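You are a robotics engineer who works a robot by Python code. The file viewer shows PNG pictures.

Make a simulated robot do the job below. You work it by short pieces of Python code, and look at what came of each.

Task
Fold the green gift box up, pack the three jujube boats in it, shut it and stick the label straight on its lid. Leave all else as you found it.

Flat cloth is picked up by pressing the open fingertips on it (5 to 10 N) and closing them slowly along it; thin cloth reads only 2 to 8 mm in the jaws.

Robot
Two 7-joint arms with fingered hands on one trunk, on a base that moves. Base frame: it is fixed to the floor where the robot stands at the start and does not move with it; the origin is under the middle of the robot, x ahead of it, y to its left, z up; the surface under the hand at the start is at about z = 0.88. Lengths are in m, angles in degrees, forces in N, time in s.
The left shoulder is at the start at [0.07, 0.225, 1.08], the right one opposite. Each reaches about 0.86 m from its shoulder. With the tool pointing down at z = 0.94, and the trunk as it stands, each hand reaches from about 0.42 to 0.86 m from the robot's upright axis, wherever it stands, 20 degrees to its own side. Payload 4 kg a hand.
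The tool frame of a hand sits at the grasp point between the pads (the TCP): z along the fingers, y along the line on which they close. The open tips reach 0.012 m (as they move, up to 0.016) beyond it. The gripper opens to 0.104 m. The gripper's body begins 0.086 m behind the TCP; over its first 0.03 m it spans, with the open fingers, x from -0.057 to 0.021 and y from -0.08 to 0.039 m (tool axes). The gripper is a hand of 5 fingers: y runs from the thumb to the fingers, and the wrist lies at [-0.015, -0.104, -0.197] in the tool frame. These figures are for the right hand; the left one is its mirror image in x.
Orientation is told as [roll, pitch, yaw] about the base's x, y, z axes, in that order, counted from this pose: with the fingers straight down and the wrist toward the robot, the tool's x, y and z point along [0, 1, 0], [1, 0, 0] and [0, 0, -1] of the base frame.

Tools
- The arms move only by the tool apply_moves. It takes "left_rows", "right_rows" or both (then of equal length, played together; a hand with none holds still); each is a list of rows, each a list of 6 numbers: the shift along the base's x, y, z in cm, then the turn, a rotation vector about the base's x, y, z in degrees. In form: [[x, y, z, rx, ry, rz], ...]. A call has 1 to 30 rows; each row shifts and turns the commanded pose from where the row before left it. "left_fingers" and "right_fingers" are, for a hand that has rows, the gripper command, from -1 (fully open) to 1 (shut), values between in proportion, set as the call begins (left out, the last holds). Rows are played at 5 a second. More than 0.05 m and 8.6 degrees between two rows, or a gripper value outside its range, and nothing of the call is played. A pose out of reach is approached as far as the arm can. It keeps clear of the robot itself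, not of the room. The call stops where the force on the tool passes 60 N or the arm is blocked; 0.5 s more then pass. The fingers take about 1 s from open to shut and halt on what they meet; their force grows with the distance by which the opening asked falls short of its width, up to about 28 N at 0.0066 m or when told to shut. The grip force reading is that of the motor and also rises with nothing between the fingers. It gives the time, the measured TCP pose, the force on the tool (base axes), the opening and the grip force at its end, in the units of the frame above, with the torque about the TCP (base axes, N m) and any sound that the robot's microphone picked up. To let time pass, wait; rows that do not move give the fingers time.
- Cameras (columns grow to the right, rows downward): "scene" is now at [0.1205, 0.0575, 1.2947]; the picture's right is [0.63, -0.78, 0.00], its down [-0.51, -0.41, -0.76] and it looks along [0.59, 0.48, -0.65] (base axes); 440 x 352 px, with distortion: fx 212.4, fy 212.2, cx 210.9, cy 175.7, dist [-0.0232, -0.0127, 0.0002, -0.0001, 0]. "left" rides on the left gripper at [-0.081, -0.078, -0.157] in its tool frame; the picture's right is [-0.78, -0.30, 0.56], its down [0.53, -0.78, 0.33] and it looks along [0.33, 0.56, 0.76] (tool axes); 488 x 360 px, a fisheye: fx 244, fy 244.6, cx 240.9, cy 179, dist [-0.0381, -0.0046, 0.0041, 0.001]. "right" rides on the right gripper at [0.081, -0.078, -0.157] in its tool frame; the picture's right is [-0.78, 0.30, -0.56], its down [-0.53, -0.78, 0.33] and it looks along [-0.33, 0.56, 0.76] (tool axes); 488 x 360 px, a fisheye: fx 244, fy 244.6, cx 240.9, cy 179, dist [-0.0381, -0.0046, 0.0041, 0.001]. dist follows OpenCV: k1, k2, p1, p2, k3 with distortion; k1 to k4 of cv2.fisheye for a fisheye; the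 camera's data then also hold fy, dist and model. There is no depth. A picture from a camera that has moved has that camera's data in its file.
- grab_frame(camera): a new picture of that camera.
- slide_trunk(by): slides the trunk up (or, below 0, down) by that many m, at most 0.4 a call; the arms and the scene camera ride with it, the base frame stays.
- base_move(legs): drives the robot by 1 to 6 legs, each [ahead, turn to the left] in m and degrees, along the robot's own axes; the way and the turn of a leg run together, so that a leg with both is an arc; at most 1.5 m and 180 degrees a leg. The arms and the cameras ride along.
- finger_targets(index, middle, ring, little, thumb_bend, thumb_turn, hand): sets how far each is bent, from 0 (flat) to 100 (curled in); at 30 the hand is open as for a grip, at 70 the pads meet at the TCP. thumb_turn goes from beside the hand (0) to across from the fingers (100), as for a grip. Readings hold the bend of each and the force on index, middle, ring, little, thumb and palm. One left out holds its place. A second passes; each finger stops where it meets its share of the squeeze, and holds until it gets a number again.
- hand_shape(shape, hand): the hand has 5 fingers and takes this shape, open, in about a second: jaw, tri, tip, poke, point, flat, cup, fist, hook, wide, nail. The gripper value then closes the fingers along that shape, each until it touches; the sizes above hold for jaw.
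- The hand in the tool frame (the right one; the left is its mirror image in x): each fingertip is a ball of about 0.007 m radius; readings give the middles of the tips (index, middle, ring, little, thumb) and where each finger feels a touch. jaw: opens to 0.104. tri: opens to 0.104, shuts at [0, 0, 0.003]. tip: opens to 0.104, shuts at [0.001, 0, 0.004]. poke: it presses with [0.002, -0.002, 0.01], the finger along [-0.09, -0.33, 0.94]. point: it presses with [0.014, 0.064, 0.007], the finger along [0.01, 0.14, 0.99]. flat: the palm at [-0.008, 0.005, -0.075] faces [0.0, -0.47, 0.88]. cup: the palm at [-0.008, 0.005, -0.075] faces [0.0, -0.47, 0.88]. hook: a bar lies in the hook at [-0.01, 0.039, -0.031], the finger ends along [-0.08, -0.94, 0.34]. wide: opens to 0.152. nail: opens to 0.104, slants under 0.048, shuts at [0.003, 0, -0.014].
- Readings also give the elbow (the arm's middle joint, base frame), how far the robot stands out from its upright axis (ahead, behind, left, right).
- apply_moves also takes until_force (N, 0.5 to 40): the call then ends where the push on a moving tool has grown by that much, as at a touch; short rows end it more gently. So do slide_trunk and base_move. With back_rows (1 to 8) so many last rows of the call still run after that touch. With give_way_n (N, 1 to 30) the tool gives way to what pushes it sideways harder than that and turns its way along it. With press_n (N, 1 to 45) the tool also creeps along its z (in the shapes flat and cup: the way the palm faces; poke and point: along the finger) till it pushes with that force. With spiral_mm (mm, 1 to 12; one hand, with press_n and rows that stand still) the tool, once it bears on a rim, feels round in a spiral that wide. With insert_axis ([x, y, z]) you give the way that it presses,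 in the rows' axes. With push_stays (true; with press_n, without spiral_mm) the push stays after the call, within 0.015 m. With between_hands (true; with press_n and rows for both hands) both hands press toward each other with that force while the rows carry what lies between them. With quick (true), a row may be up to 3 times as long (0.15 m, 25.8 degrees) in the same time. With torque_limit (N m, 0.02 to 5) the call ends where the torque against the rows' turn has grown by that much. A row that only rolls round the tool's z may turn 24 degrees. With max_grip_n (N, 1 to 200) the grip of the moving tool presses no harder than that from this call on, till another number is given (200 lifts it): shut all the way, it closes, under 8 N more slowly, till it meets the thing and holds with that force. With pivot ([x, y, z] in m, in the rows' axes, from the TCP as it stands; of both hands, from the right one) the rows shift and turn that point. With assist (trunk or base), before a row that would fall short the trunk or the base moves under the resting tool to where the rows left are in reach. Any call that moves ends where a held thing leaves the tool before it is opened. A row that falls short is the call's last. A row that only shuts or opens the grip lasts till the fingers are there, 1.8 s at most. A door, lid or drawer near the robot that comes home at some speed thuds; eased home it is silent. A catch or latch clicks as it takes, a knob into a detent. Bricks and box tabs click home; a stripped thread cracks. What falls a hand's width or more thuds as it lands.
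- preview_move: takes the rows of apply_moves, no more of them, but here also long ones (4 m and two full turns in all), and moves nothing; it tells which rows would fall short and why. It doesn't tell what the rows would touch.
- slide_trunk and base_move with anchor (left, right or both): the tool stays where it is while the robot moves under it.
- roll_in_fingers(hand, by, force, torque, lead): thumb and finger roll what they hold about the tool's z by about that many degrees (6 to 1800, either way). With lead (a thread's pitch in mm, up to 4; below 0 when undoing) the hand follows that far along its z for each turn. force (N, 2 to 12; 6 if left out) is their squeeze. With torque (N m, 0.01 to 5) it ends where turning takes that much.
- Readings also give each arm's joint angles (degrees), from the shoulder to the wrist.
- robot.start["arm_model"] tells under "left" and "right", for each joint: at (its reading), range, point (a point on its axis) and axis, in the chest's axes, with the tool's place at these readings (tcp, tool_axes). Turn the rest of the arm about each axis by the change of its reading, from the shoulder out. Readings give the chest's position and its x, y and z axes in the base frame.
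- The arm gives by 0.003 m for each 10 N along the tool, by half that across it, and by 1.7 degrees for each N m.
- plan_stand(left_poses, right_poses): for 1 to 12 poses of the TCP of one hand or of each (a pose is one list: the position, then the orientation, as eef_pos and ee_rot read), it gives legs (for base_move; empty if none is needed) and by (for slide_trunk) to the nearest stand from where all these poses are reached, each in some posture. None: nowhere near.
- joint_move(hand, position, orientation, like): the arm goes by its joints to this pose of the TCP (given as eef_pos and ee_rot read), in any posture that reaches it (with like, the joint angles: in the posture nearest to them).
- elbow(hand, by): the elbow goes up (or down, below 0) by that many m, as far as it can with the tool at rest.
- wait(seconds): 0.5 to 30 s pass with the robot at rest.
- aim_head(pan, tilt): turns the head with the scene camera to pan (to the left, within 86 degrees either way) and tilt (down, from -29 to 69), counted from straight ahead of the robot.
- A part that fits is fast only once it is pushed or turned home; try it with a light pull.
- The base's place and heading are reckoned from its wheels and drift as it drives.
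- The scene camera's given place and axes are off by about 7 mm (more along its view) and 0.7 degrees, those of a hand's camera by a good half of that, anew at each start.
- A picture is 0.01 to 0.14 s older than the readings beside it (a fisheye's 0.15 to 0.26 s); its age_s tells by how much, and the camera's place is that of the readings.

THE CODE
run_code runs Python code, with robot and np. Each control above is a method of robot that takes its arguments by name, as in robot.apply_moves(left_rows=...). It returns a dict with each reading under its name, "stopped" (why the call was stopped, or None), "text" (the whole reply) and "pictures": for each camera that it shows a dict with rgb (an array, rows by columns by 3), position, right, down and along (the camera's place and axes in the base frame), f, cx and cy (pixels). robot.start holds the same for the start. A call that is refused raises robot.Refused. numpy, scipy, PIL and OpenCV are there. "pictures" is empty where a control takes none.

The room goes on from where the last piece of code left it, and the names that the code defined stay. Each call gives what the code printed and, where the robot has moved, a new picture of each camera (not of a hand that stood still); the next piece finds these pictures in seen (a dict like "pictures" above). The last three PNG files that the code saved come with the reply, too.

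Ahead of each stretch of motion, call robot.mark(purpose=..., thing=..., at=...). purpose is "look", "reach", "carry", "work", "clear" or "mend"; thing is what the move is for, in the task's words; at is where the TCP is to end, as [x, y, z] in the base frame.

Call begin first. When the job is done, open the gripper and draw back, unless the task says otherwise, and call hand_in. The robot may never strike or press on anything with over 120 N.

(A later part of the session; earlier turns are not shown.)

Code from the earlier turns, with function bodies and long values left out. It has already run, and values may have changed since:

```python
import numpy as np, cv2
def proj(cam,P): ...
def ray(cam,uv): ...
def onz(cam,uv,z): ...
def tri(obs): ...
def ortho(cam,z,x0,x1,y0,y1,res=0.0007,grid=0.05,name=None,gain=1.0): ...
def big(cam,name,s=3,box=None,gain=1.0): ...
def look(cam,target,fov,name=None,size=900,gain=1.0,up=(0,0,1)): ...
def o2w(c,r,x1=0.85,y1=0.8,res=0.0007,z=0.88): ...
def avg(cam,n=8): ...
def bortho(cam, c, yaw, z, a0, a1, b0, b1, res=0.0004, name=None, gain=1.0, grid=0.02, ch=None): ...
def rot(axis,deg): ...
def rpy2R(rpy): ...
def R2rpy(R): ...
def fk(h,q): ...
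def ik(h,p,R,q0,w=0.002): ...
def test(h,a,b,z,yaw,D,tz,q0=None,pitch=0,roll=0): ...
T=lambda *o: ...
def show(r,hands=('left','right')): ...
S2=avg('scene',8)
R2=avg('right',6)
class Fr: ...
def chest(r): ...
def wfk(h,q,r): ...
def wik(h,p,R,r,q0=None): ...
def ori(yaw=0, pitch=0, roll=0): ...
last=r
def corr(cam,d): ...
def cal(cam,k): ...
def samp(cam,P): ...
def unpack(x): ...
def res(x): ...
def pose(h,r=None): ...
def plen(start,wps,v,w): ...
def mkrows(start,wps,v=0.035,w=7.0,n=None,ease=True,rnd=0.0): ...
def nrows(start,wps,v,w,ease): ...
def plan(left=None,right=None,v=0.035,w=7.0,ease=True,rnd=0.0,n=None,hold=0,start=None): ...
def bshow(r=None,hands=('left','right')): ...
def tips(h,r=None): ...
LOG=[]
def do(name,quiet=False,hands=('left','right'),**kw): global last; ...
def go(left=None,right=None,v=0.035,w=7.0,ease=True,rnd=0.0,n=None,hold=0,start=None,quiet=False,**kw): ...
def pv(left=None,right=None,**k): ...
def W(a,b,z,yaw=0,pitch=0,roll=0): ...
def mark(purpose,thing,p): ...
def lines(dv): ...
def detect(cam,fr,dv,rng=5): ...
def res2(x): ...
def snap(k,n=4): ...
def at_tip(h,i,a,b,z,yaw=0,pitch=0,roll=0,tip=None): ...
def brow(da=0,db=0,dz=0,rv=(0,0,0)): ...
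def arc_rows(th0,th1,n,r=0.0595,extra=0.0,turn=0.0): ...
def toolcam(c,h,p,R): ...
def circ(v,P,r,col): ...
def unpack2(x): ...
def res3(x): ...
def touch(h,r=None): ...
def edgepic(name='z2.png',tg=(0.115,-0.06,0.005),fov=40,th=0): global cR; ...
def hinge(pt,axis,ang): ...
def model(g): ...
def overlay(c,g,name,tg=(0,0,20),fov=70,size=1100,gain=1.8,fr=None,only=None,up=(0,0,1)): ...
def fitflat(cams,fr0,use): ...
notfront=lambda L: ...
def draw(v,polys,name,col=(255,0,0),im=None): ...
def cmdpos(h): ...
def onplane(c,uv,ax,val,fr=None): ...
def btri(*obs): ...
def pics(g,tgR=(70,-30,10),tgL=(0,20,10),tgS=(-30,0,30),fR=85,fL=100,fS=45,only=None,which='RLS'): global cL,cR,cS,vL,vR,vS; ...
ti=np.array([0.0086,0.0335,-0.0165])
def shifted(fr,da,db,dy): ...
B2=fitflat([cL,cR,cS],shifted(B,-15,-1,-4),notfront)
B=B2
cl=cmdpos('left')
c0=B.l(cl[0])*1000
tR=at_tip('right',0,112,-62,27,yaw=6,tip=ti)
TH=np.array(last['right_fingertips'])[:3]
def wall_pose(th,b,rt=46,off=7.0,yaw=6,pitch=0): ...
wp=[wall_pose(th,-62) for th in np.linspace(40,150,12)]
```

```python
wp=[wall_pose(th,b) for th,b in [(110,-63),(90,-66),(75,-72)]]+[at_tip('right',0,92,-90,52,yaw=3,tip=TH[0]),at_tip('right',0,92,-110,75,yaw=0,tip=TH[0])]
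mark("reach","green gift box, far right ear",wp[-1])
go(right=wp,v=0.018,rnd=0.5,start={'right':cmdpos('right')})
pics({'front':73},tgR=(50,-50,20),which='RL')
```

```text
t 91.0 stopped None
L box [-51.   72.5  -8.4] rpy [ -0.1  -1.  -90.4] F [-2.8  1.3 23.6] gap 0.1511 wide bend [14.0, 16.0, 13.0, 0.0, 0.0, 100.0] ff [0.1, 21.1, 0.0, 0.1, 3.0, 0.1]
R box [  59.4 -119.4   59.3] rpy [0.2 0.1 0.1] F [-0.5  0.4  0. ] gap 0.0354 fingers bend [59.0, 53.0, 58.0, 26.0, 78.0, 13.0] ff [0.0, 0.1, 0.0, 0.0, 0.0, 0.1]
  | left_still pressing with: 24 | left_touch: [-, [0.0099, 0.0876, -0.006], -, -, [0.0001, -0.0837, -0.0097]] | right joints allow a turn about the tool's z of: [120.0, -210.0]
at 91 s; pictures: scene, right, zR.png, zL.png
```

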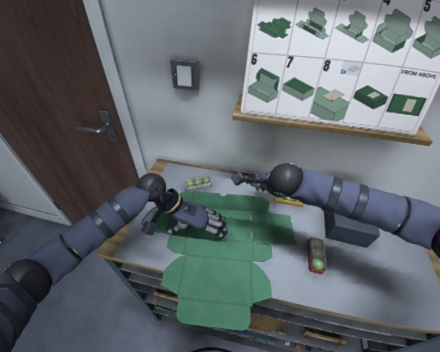

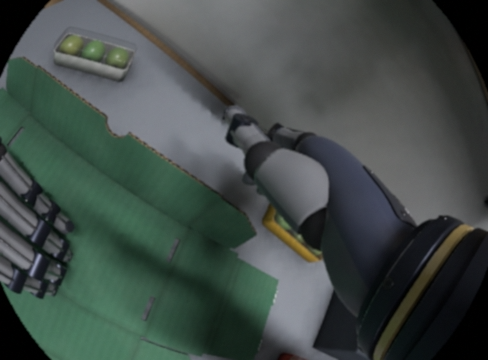

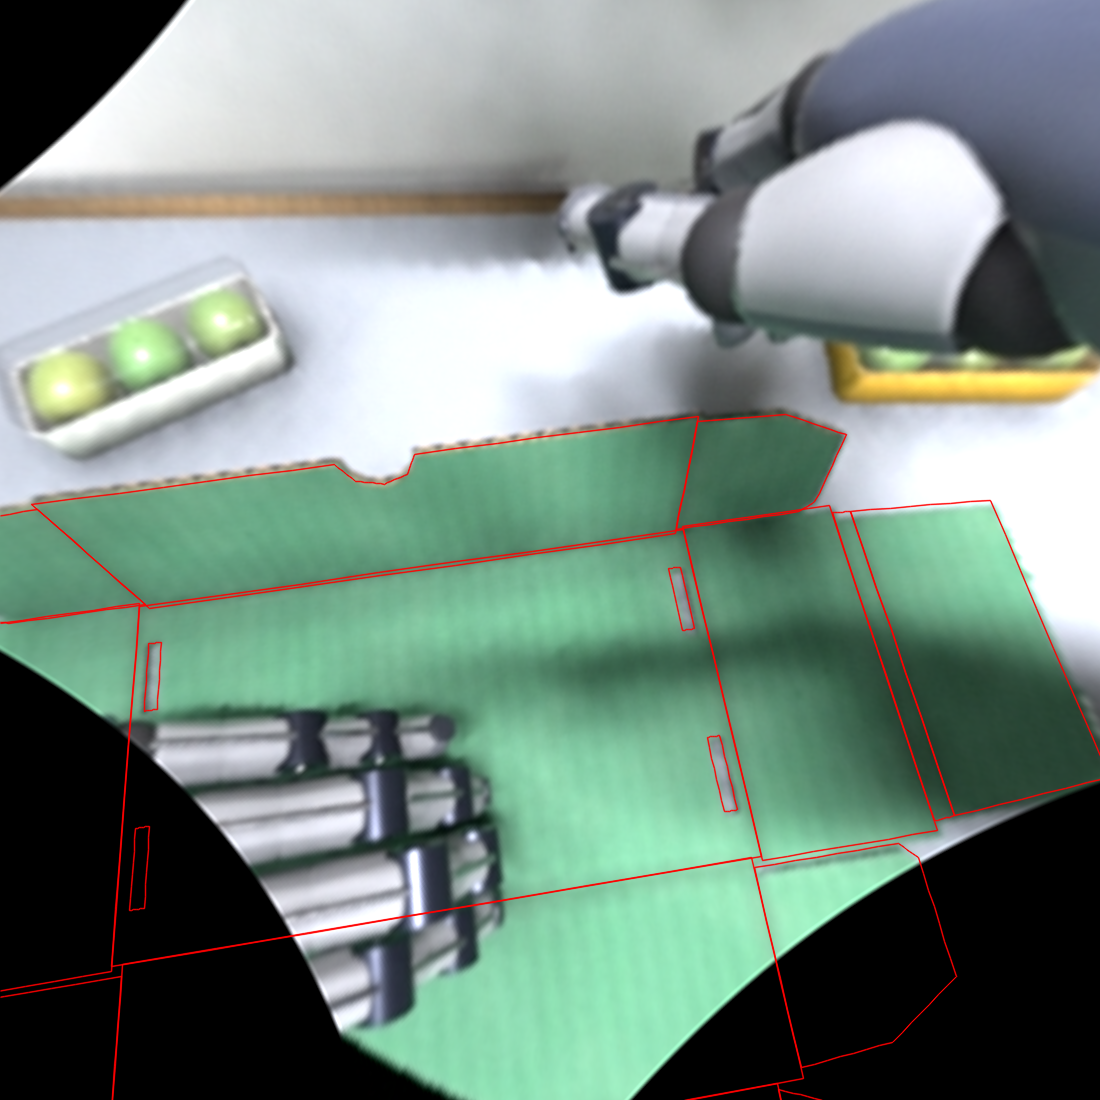

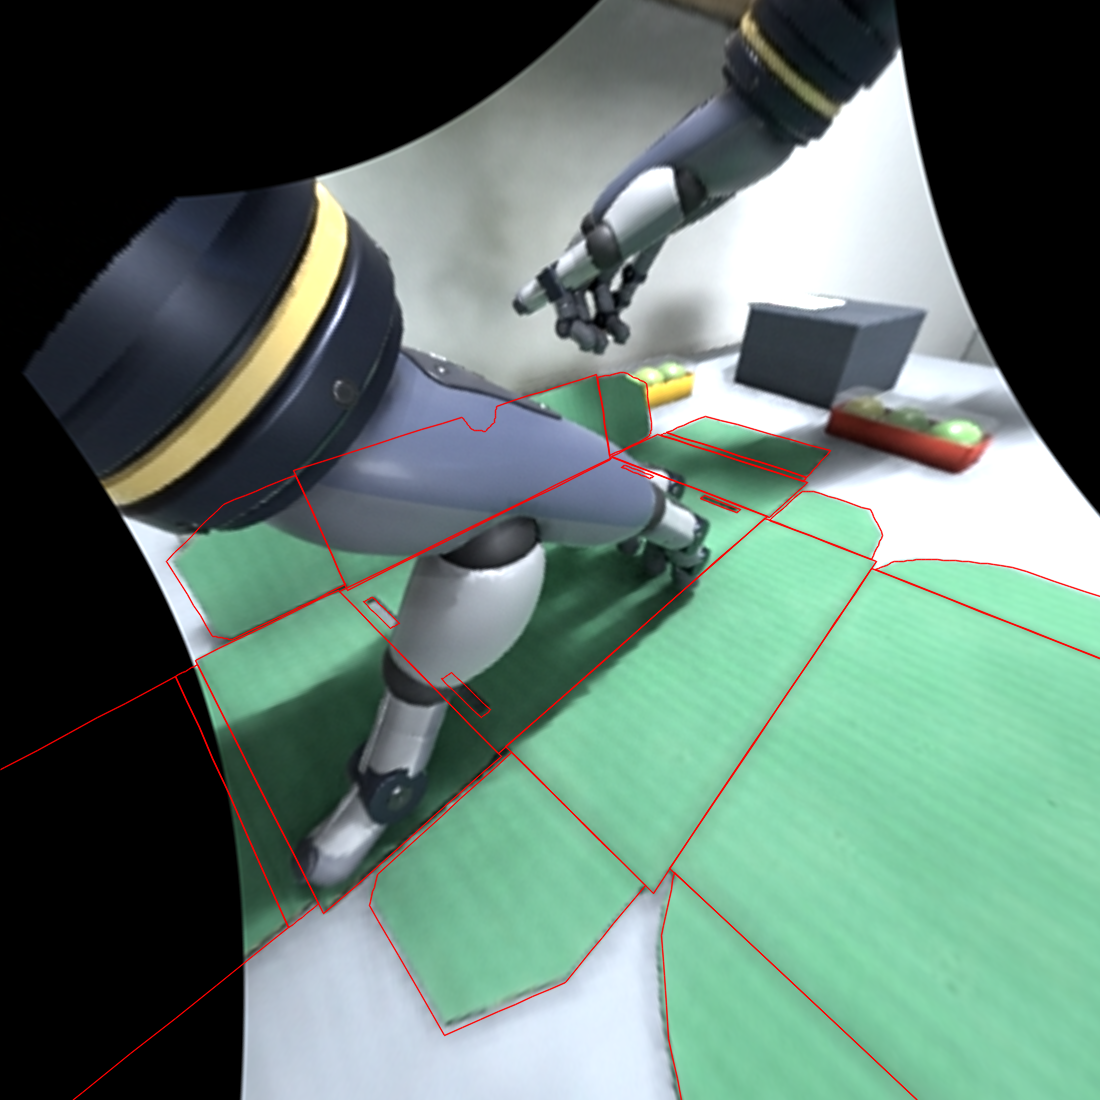

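```python
do('finger_targets',hand='right',index=30,middle=92,ring=92,little=92,quiet=True)
ti=np.array([0.006,0.0588,0.003])
def ear_xy(phi,ha,r,sa=1,sb=-1,off=8):
    f=np.radians(phi); return ha+sa*(-r*np.sin(f)+off*np.cos(f)), sb*(100.1+r*np.cos(f)+off*np.sin(f))
wp=[at_tip('right',0,92,-138,55,tip=ti),at_tip('right',0,86,-141,28,tip=ti)]
mark("reach","green gift box, far right ear",wp[-1])
go(right=wp,v=0.018,rnd=0.5,hands=('right',)); print(last['right_fingertips']); print(tips('right'))
wp=[at_tip('right',0,*ear_xy(f,ha,r_),28,tip=ti) for f,ha,r_ in [(0,62,41),(20,58,41),(40,59,40),(60,61,40),(80,64,39),(100,67,38),(120,70,37),(138,72,36)]]
mark("work","green gift box, far right ear",wp[-1])
go(right=wp,v=0.011,hold=2)
print(tips('right')[0],touch('right'))
pics({'front':68,'efR':135},tgR=(50,-80,20),which='RL')
```

```text
t 94.0 stopped None
R box [  32.1 -147.5   35.2] rpy [-0.1 -1.4 -0.6] F [ 4.6 -2.9  6.5] gap 0.0466 fingers bend [30.0, 92.0, 92.0, 84.0, 34.0, 39.0] ff [11.3, 0.1, 0.0, 0.1, 0.0, 0.0]
  | left_still pressing with: 24 | left_touch: [-, [0.0103, 0.0869, -0.0065], -, -, [0.0, -0.0838, -0.0104]] | right_touch: [[0.0107, 0.0651, 0.0072], -, -, -, -] | right joints allow a turn about the tool's z of: [110.0, -220.0]
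[[0.0075, 0.0592, 0.0027], [-0.0096, -0.0129, -0.0436], [-0.024, -0.0164, -0.0483], [-0.0377, -0.0182, -0.0338], [0.0485, 0.0475, -0.0419]]
[[  91.4 -140.6   33.9]
 [  18.  -156.9   78.5]
 [  14.2 -171.3   83.1]
 [  12.7 -185.    68.6]
 [  79.   -99.4   78.2]]
t 97.5 stopped None
L box [-50.9  73.   -8.6] rpy [  0.   -0.8 -90.3] F [-1.8  1.8 23.2] gap 0.1511 wide bend [14.0, 16.0, 13.0, 0.0, 0.0, 100.0] ff [0.2, 20.6, 0.1, 0.0, 3.4, 0.0]
R box [-23.2 -83.4  26.8] rpy [0.1 1.6 0.3] F [ 0.2 -0.2  0.1] gap 0.0479 fingers bend [34.0, 92.0, 92.0, 92.0, 35.0, 37.0] ff [0.1, 0.0, 0.0, 0.0, 0.0, 0.0]
  | left_mean force: [-1.77, 1.0, 23.99] | left_still pressing with: 24 | left_touch: [-, [0.0103, 0.0869, -0.0064], -, -, [0.0005, -0.0836, -0.0093]] | right_mean force: [0.23, -0.05, -0.13] | right joints allow a turn about the tool's z of: [90.0, -240.0]
[ 28.5 -74.9  20. ] None
at 97 s; pictures: scene, right, zR.png, zL.png
```

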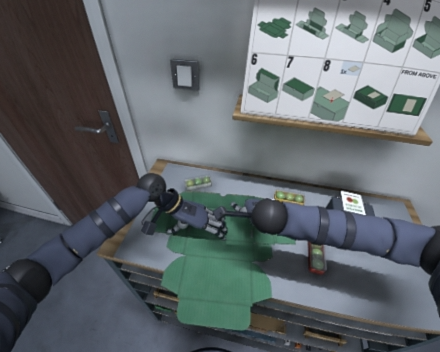

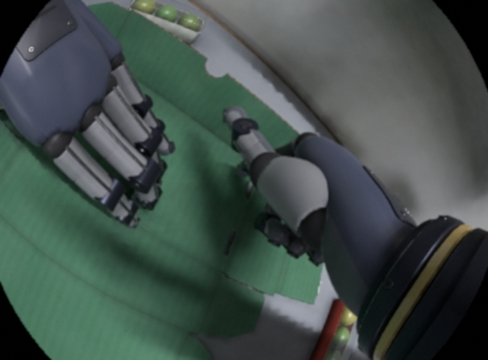

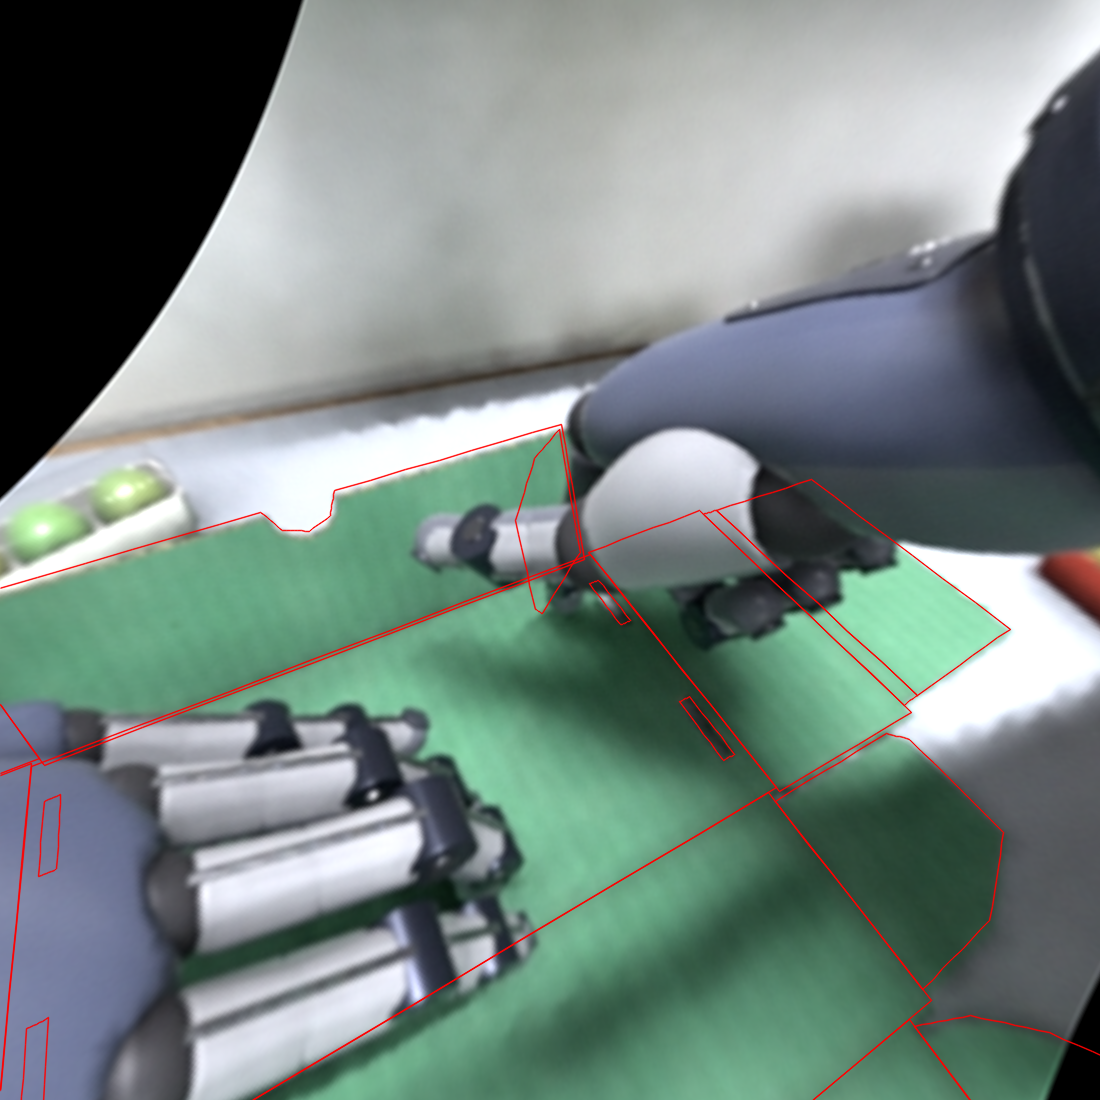

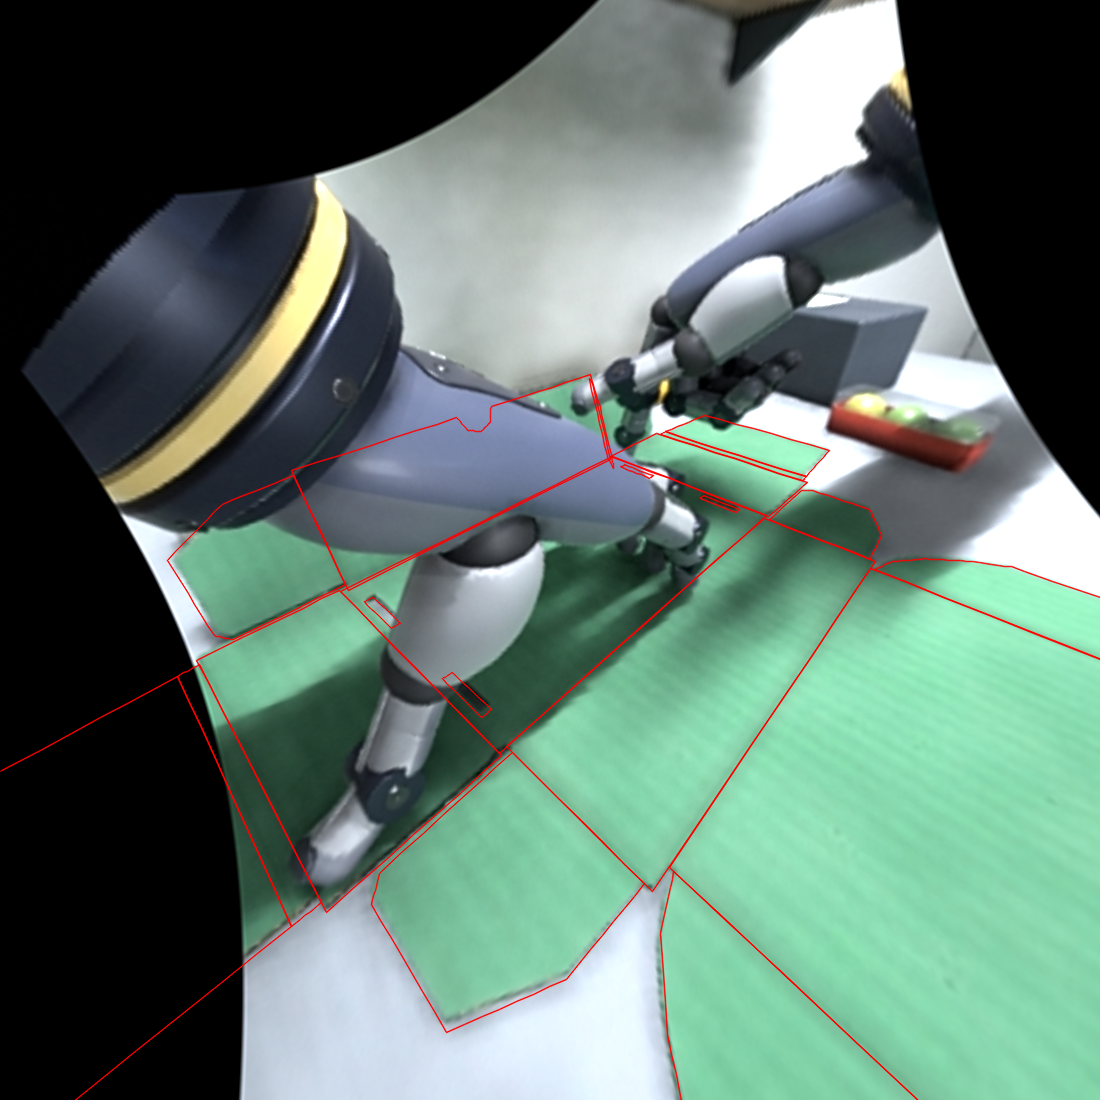

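```python
bshow(LOG[-3][2],('right',)); print(tips('right',LOG[-3][2]))
print(np.round(LOG[-2][1]['right_rows'],2))
cS=snap('scene',8); cL=snap('left',8); cR=snap('right',8)
g={'front':68}
overlay(cS,g,'zS.png',tg=(50,-110,30),fov=20,size=800,gain=1.5,only=['front','efR','sR']); overlay(cL,g,'zL.png',tg=(60,-120,30),fov=30,size=900,gain=2.3,only=['front','efR','sR']); overlay(cR,g,'zR.png',tg=(50,-100,30),fov=50,size=900,gain=2.3,only=['front','efR','sR']);
```

```text
t 92.3 stopped None
R box [  59.5 -119.    59.6] rpy [0.2 0.2 0.1] F [ 0.5 -0.9 -1. ] gap 0.0492 fingers bend [67.0, 81.0, 83.0, 69.0, 78.0, 13.0] ff [0.0, 0.0, 0.1, 0.0, 0.1, 0.1]
  | left_mean force: [-2.09, 0.6, 24.03] | left_still pressing with: 24 | left_touch: [-, [0.0104, 0.0868, -0.0056], -, -, [0.0002, -0.0838, -0.01]] | right_mean force: [0.0, -0.09, 0.24]
[[  80.  -112.2   62.6]
 [  60.5 -129.7   84.5]
 [  58.1 -145.2   93.1]
 [  68.4 -167.5   70.6]
 [ 107.1  -70.5  101.5]]
[[-0.35 -0.52 -0.03 -0.03 -0.04 -0.02]
 [-0.67 -0.98 -0.05 -0.05 -0.08 -0.04]
 [-0.75 -1.09 -0.15 -0.06 -0.09 -0.04]
 [-0.46 -0.56 -0.87 -0.02 -0.03 -0.01]
 [-0.22 -0.18 -1.15  0.    0.    0.  ]
 [-0.12 -0.09 -0.61  0.    0.    0.  ]]
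at 97 s; pictures: zS.png, zL.png, zR.png
```

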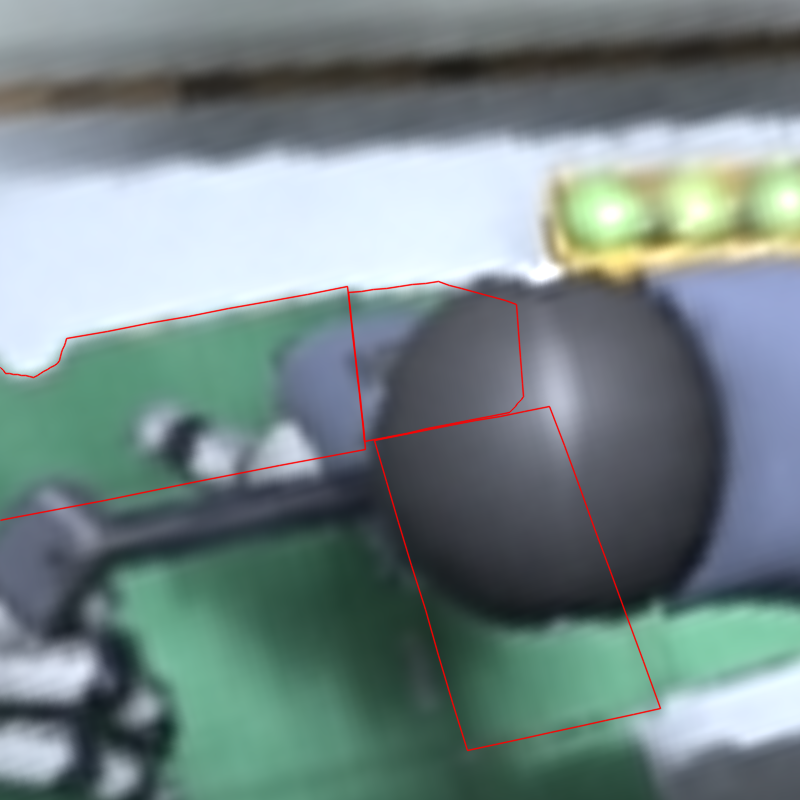

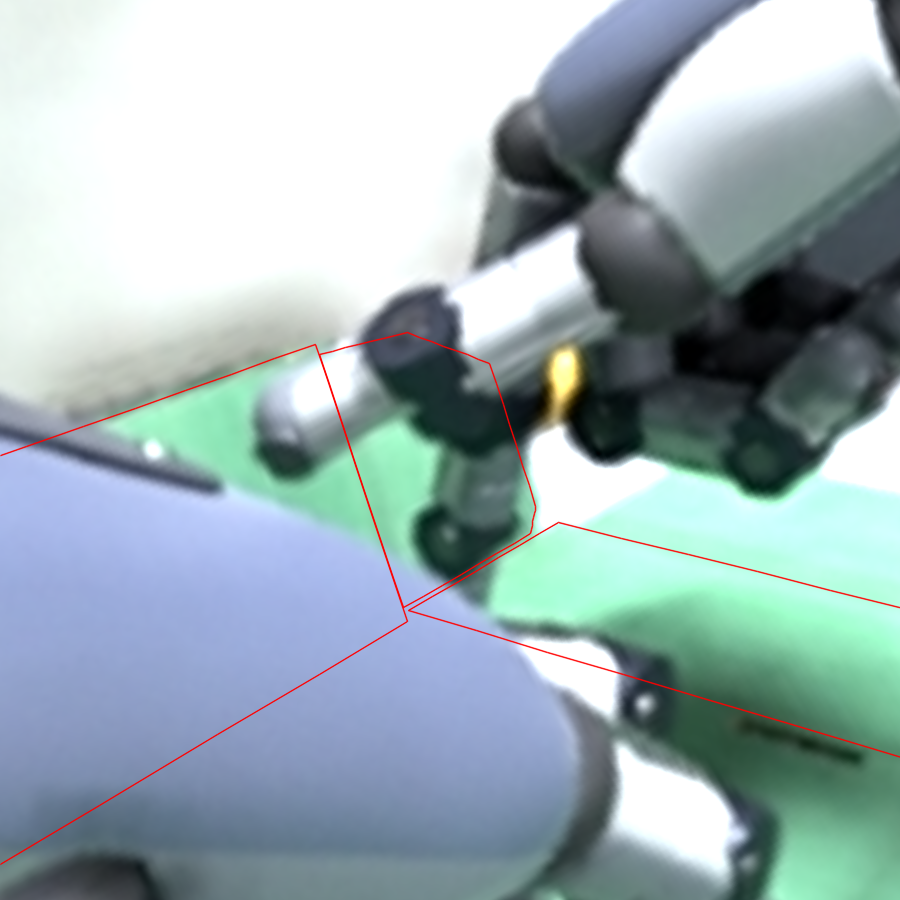

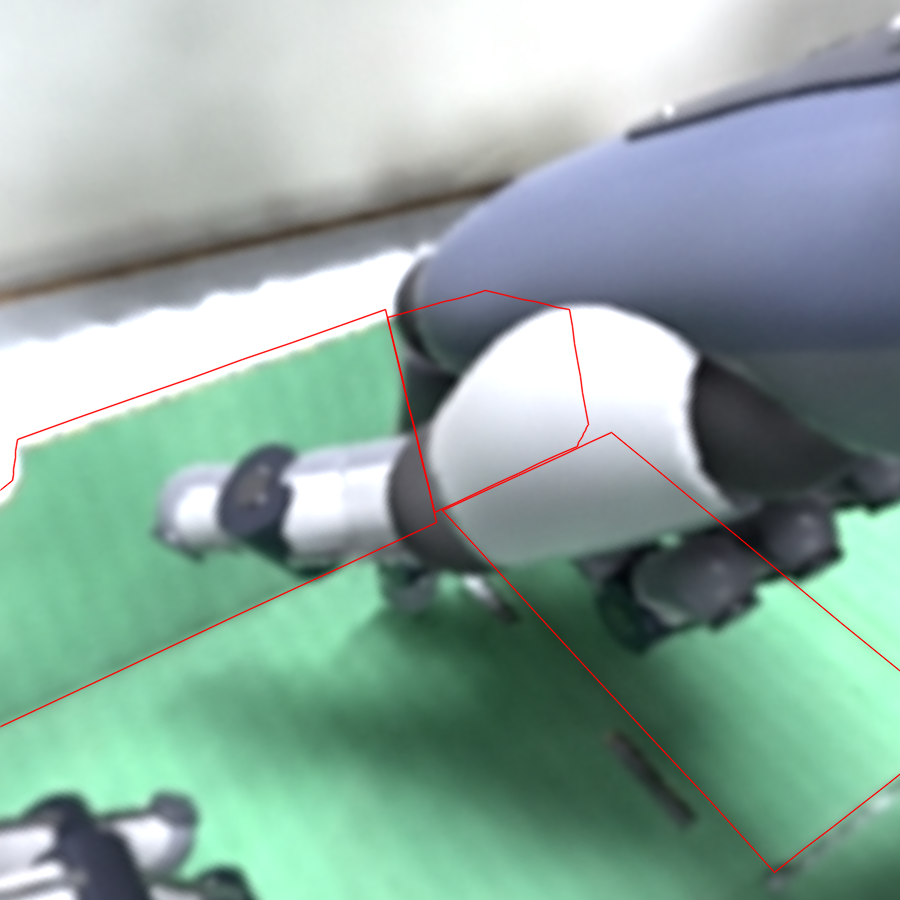

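```python
CMD={}
def go(left=None,right=None,v=0.035,w=7.0,ease=True,rnd=0.0,n=None,hold=0,start=None,quiet=False,**kw):
    if start=='cmd': start=dict(CMD)
    rows=plan(left,right,v,w,ease,rnd,n,hold,start)
    r=do('apply_moves',quiet=quiet,**rows,**kw)
    for h,x in (('left',left),('right',right)):
        if x is not None: CMD[h]=x[-1]
    return r
print(last['right_fingertips'][0])
ti=np.array(last['right_fingertips'][0])
wp=[at_tip('right',0,35,-90,70,tip=ti),at_tip('right',0,70,-125,78,tip=ti),at_tip('right',0,95,-140,68,tip=ti),at_tip('right',0,90,-141,28,tip=ti)]
mark("mend","green gift box, far right ear",wp[-1])
go(right=wp,v=0.028,rnd=0.5,hands=('right',)); print(tips('right')[0],touch('right'))
if touch('right') is None:
    wp=[at_tip('right',0,*ear_xy(f,ha,r_),28,tip=ti) for f,ha,r_ in [(0,62,41),(20,58,41),(40,59,40),(60,61,40),(80,65,39),(100,69,38),(120,73,37),(138,75,36)]]
    mark("work","green gift box, far right ear",wp[-1])
    go(right=wp,v=0.011,hold=2,start='cmd')
    print(tips('right')[0],touch('right'))
pics({'front':63,'efR':135},tgR=(50,-80,20),tgL=(50,-100,30),fL=40,fR=60,which='RL',only=['front','efR','sR'])
```

```text
[0.0082, 0.0519, 0.0054]
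t 99.5 stopped None
R box [  39.4 -149.7   30.8] rpy [-0.2 -0.1  0.4] F [ 0.4 -0.1 -0.6] gap 0.0479 fingers bend [34.0, 92.0, 92.0, 92.0, 34.0, 38.0] ff [0.0, 0.0, 0.1, 0.0, 0.0, 0.0]
  | left_still pressing with: 24 | left_touch: [-, [0.0101, 0.087, -0.0059], -, -, [0.0, -0.0832, -0.0105]] | right joints allow a turn about the tool's z of: [110.0, -210.0]
[  91.2 -141.2   25.5] None
t 102.6 stopped None
L box [-51.1  72.8  -8.7] rpy [  0.   -1.2 -90.4] F [-1.1  2.1 23.2] gap 0.1511 wide bend [14.0, 16.0, 13.0, 0.0, 0.0, 100.0] ff [0.0, 21.1, 0.0, 0.0, 2.5, 0.0]
R box [ -6.4 -88.2  32.5] rpy [-0.2 -0.2  0.2] F [-0.4 -0.6  1. ] gap 0.0481 fingers bend [34.0, 92.0, 92.0, 92.0, 34.0, 37.0] ff [1.1, 0.1, 0.1, 0.0, 0.1, 0.0]
  | left_mean force: [-1.6, 1.59, 23.28] | left_still pressing with: 24 | left_touch: [-, [0.0098, 0.0866, -0.0076], -, -, [-0.0003, -0.0839, -0.011]] | right_mean force: [0.06, -1.11, 0.46] | right_touch: [[0.0114, 0.0578, 0.0103], -, -, -, -] | right joints allow a turn about the tool's z of: [100.0, -230.0]
[ 43.9 -80.8  27. ] [(0, 'box', [51.4, -76.6, 22.4], 'rel', [7.5, 4.2, -4.6])]
at 103 s; pictures: scene, right, zR.png, zL.png
```

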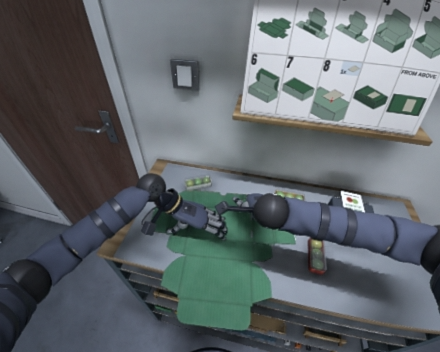

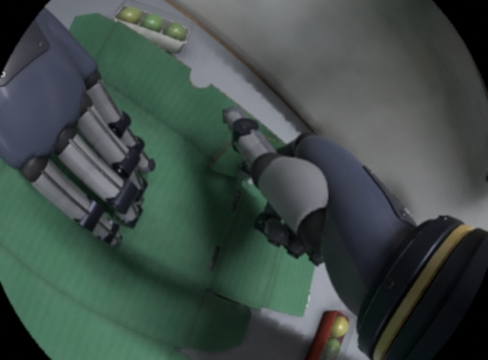

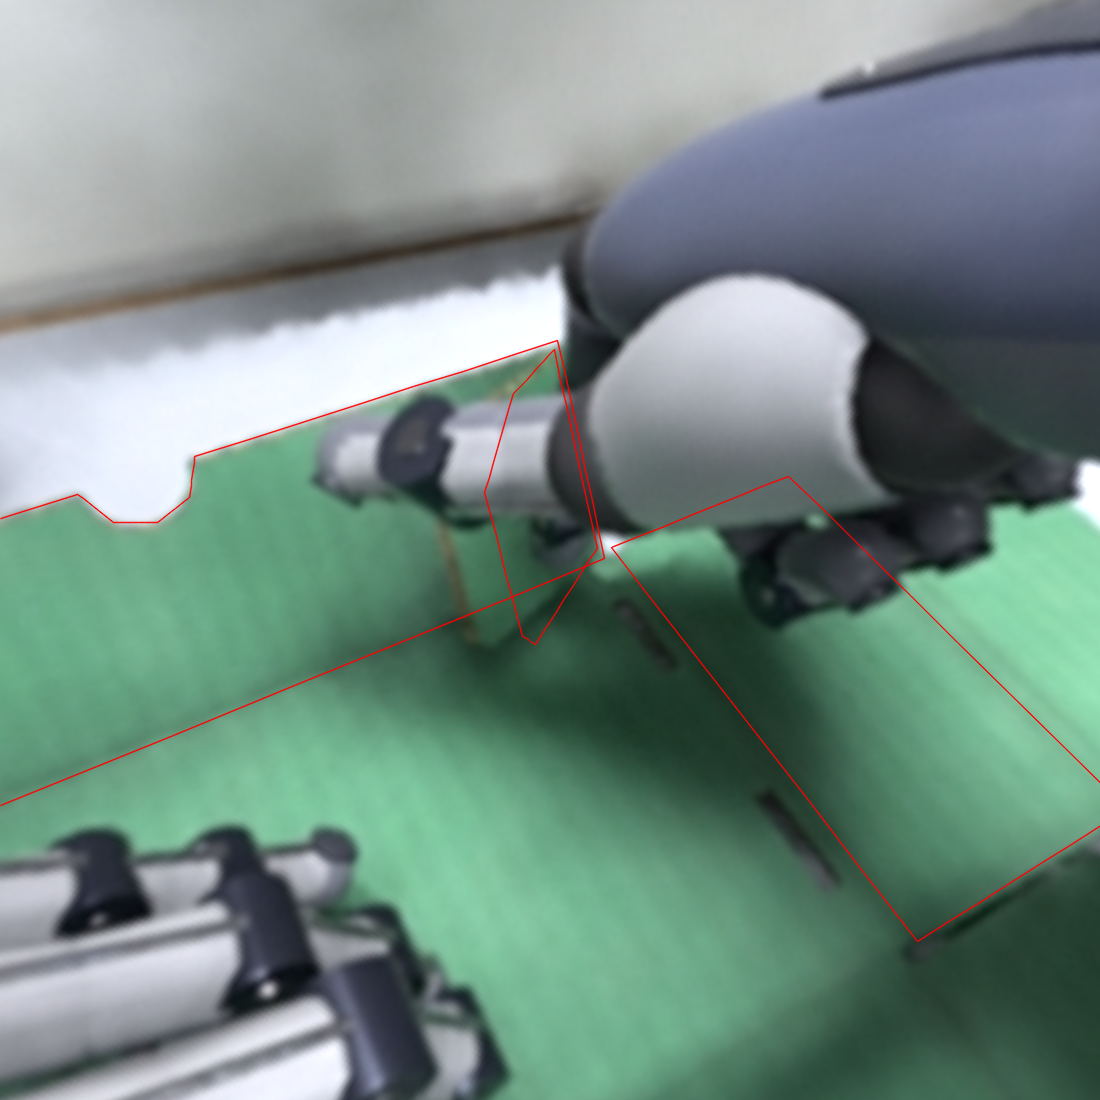

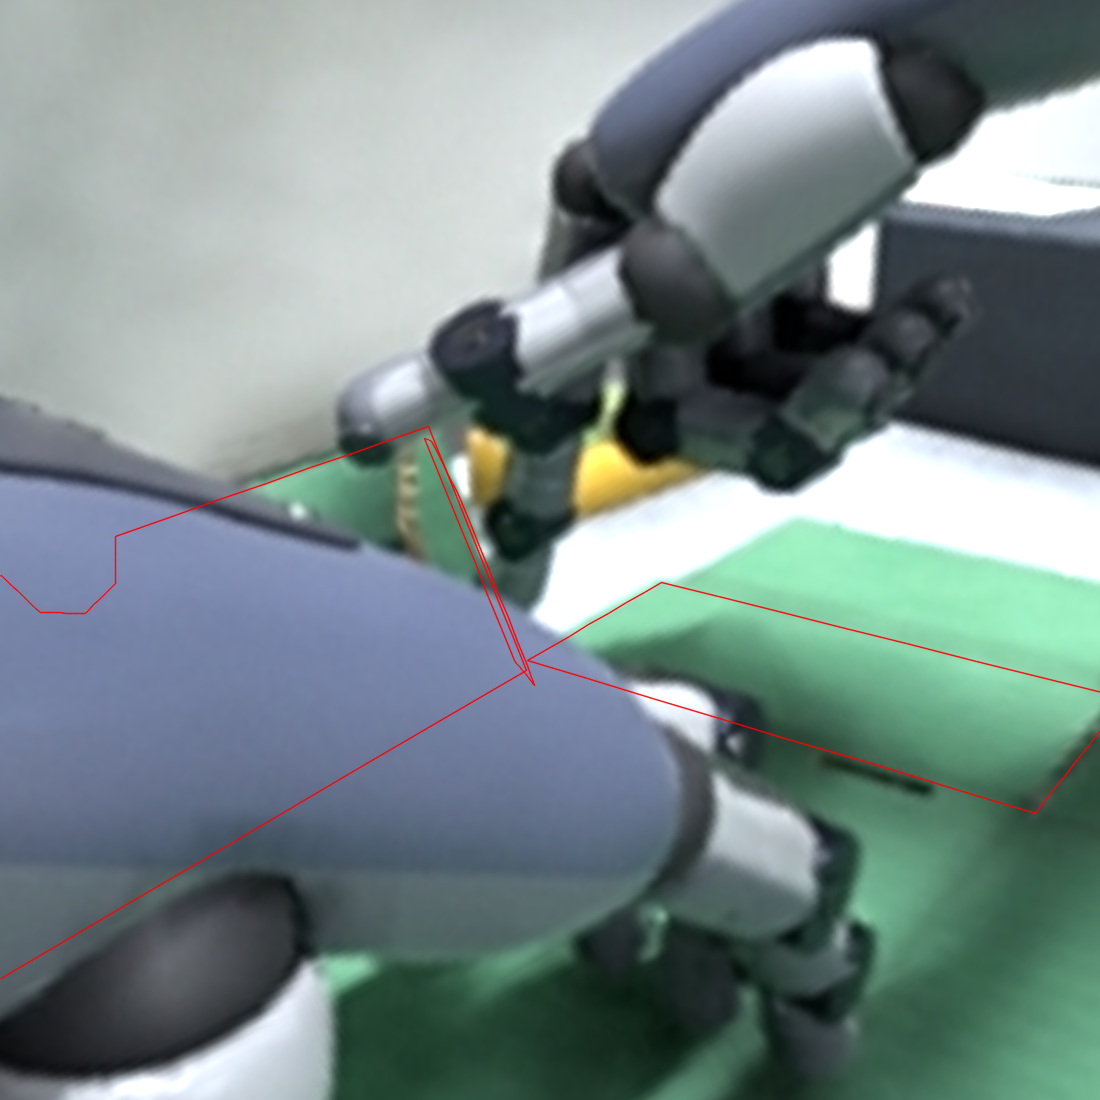

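```python
Bo=Fr(0.5616,0.3714,15.84,0.8917)
cv=lambda a,b,z=0:(B.l(Bo.w([a/1000,b/1000,z/1000]))*1000).round(0)
print('front edge',[cv(-199+0.209*b,b) for b in (200,0,-100,-200,-300)])
c2=cal(S2,'scene'); c3=cal(R2,'right')
print('table corners',[(B.l(onz(c3,np.array(uv)/3,0.889))*1000).round(0) for uv in [(95,672),(445,352),(1015,910)]])
print('red boat',cv(-158,-238),cv(-68,-258),'yellow',cv(80,-190),cv(60,-278),'white',cv(121,120),cv(146,35))
print('robot',(B.l([0.0491,0.2364,0.89])*1000).round(0))
def crank(ch,b=-72,r=200,off=9.5,yaw=0,pitch=0,roll=60):
    f=np.radians(ch); a=-57.7-r*np.cos(f)-off*np.sin(f); z=-1+r*np.sin(f)-off*np.cos(f)
    return at_tip('right',0,a,b,z,yaw,pitch,roll,tip=ti)
print(np.round(B.R.T@ori(0,0,60),2))
for yw,pt,rl in [(0,0,60),(20,0,60),(25,10,60),(35,15,55)]:
    q=last['right_joint angles']; print(yw,pt,rl)
    for ch in (-3,30,60,90,120,142):
        k=max(0,1-ch/70); t=crank(ch,yaw=yw*k,pitch=pt*k+25*max(0,(ch-70)/72),roll=rl)
        q,ep,er,mg=wik('right',*t,last,q); e=B.l(wfk('right',q,last)[2][[3,5]])*1000
        print('  ',ch,q.round(0),round(ep,4),round(er,1),round(mg),e.round(0).tolist())
```

```text
front edge [array([-155.,  192.,    0.]), array([-184.,  -10.,    0.]), array([-199., -111.,    0.]), array([-213., -213.,    0.]), array([-228., -314.,    0.])]
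table corners [array([-133.,  352.,   -3.]), array([299., 293.,  -3.]), array([ 160., -675.,   -3.])]
red boat [-128. -245.    0.] [ -37. -259.    0.] yellow [ 106. -182.    0.] [  92. -271.    0.] white [127. 130.   0.] [158.  47.   0.]
robot [-515.  -21.   -2.]
[[ 0.    1.    0.  ]
 [ 0.5   0.    0.87]
 [ 0.87  0.   -0.5 ]]
0 0 60
   -3 [-38.  54. -41. 126. -89. -17. 172.] 0.0001 0.3 0 [[-519.0, -507.0, 215.0], [-413.0, -259.0, 61.0]]
   30 [-54.  53. -19. 144. -35.  -9. 121.] 0.0032 3.9 0 [[-557.0, -511.0, 249.0], [-391.0, -266.0, 155.0]]
   60 [-27.  72. -21. 144. -27.  -5. 143.] 0.0108 13.7 0 [[-433.0, -552.0, 279.0], [-290.0, -287.0, 202.0]]
   90 [  3.  56. -16. 144.  51. -49.  87.] 0.0004 0.5 0 [[-374.0, -506.0, 200.0], [-211.0, -260.0, 298.0]]
   120 [ 34.  56. -39. 121.  69. -48.  83.] 0.0 0.0 23 [[-283.0, -494.0, 235.0], [-91.0, -259.0, 301.0]]
   142 [ 41.  49. -45. 102.  79. -51.  73.] 0.0 0.0 42 [[-245.0, -461.0, 225.0], [-13.0, -259.0, 269.0]]
20 0 60
   -3 [ -3.  69. -69. 122.  49.  12.  45.] 0.0 0.0 22 [[-401.0, -539.0, 251.0], [-336.0, -303.0, 60.0]]
   30 [ -1.  81. -69. 144. 111.  20. -10.] 0.0006 0.8 0 [[-393.0, -559.0, 314.0], [-351.0, -288.0, 169.0]]
   60 [-12.  79. -36. 144. 124.   8.  -3.] 0.0095 12.0 0 [[-398.0, -560.0, 313.0], [-282.0, -291.0, 209.0]]
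   90 [ 117.   69. -147.  144.  164.   26.   -6.] 0.0013 2.8 0 [[-280.0, -531.0, 429.0], [-215.0, -262.0, 288.0]]
   120 [ 121.   53. -147.  121.  164.    6.   18.] 0.0002 0.5 0 [[-220.0, -478.0, 479.0], [-90.0, -260.0, 299.0]]
   142 [ 41.  49. -45. 102.  79. -51.  73.] 0.0 0.0 42 [[-245.0, -461.0, 225.0], [-13.0, -259.0, 269.0]]
25 10 60
   -3 [ 21.  72. -89. 125.  25.   4.  82.] 0.0 0.0 19 [[-356.0, -542.0, 276.0], [-300.0, -301.0, 87.0]]
   30 [  7.  83. -71. 144. 123.  12. -12.] 0.0016 2.0 0 [[-385.0, -561.0, 327.0], [-329.0, -294.0, 180.0]]
   60 [ -6.  81. -41. 144. 129.   7.  -6.] 0.0094 11.9 0 [[-390.0, -561.0, 322.0], [-275.0, -293.0, 215.0]]
   90 [ 117.   69. -147.  144.  164.   26.   -6.] 0.0013 2.8 0 [[-280.0, -531.0, 429.0], [-215.0, -262.0, 288.0]]
   120 [ 121.   53. -147.  121.  164.    6.   18.] 0.0002 0.5 0 [[-220.0, -478.0, 479.0], [-90.0, -260.0, 299.0]]
   142 [ 41.  49. -45. 102.  79. -51.  73.] 0.0 0.0 42 [[-245.0, -461.0, 225.0], [-13.0, -259.0, 269.0]]
35 15 55
   -3 [  2.  68. -55. 125.  90. -28.  15.] 0.0 0.0 19 [[-385.0, -536.0, 249.0], [-250.0, -290.0, 115.0]]
   30 [  6.  84. -62. 144.  32.  -8.  83.] 0.0028 3.4 0 [[-382.0, -562.0, 333.0], [-297.0, -295.0, 199.0]]
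   60 [ 22.  84. -64. 144.  -4.  -5. 132.] 0.0111 14.0 0 [[-371.0, -561.0, 343.0], [-258.0, -294.0, 233.0]]
   90 [ 11.  58. -21. 144.  52. -53.  88.] 0.0013 1.5 0 [[-350.0, -510.0, 215.0], [-205.0, -254.0, 314.0]]
   120 [ 42.  58. -46. 121.  69. -50.  84.] 0.0 0.0 23 [[-267.0, -497.0, 258.0], [-86.0, -251.0, 317.0]]
   142 [ 48.  50. -51. 102.  79. -53.  73.] 0.0 0.0 42 [[-231.0, -462.0, 244.0], [-7.0, -251.0, 284.0]]
at 103 s; pictures: none, as the robot has not moved
```

```python
p,R=pose('right')
def ontool(v,uv,x):
    o=R.T@(v['position']-p); d=R.T@ray(v,uv); t=(x-o[0])/d[0]; return ((o+t*d)*1000).round(1)
for n,uv,x in [('iMCP',(580,178),.012),('iPIP',(535,410),.010),('iDIP',(515,525),.009),('mPIP',(645,425),-.010),('mDIP',(785,460),-.010),('mtip',(840,375),-.010)]: print(n,ontool(vL,uv,x))
for n,a_,b_ in [('tCMC',(930,100),(900,400)),('tMCP',(680,265),(580,470)),('tIP',(475,345),(415,445)),('ttip',(370,410),(345,455))]:
    P,e=tri([(vL,a_),(vR,b_)]); print(n,(R.T@(P-p)*1000).round(1),np.round(np.array(e)*1000,1))
print(last['right_fingertips'])
p,R=pose('left')
for n,uv,x in [('iMCP',(150,1055),-.012),('iPIP',(375,1025),-.009),('iDIP',(455,1030),-.007),('mMCP',(175,885),.010),('mPIP',(440,830),.010)]: print(n,ontool(vR,uv,x))
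```

```text
iMCP [ 12.   33.  -80.6]
iPIP [ 10.   44.4 -35.7]
iDIP [  9.   50.2 -10.5]
mPIP [-10.   31.7 -30.1]
mDIP [-10.    0.5 -28.4]
mtip [-10.   -9.5 -46.4]
tCMC [ 14.5 -30.5 -97.3] [1.2 1.2]
tMCP [ 33.6  -0.2 -72. ] [0.4 0.4]
tIP [ 45.6  31.1 -57.1] [0.1 0.1]
ttip [ 53.3  47.9 -44.9] [0.1 0.1]
[[0.0072, 0.0503, 0.0057], [-0.0096, -0.0129, -0.0436], [-0.024, -0.0164, -0.0483], [-0.0406, -0.017, -0.0534], [0.0485, 0.0475, -0.0419]]
iMCP [ -12.    72.  -143.8]
iPIP [  -9.    81.8 -122. ]
iDIP [  -7.    87.3 -104.1]
mMCP [  10.    70.7 -119.3]
mPIP [  10.    93.4 -106.7]
at 103 s; pictures: none, as the robot has not moved
```

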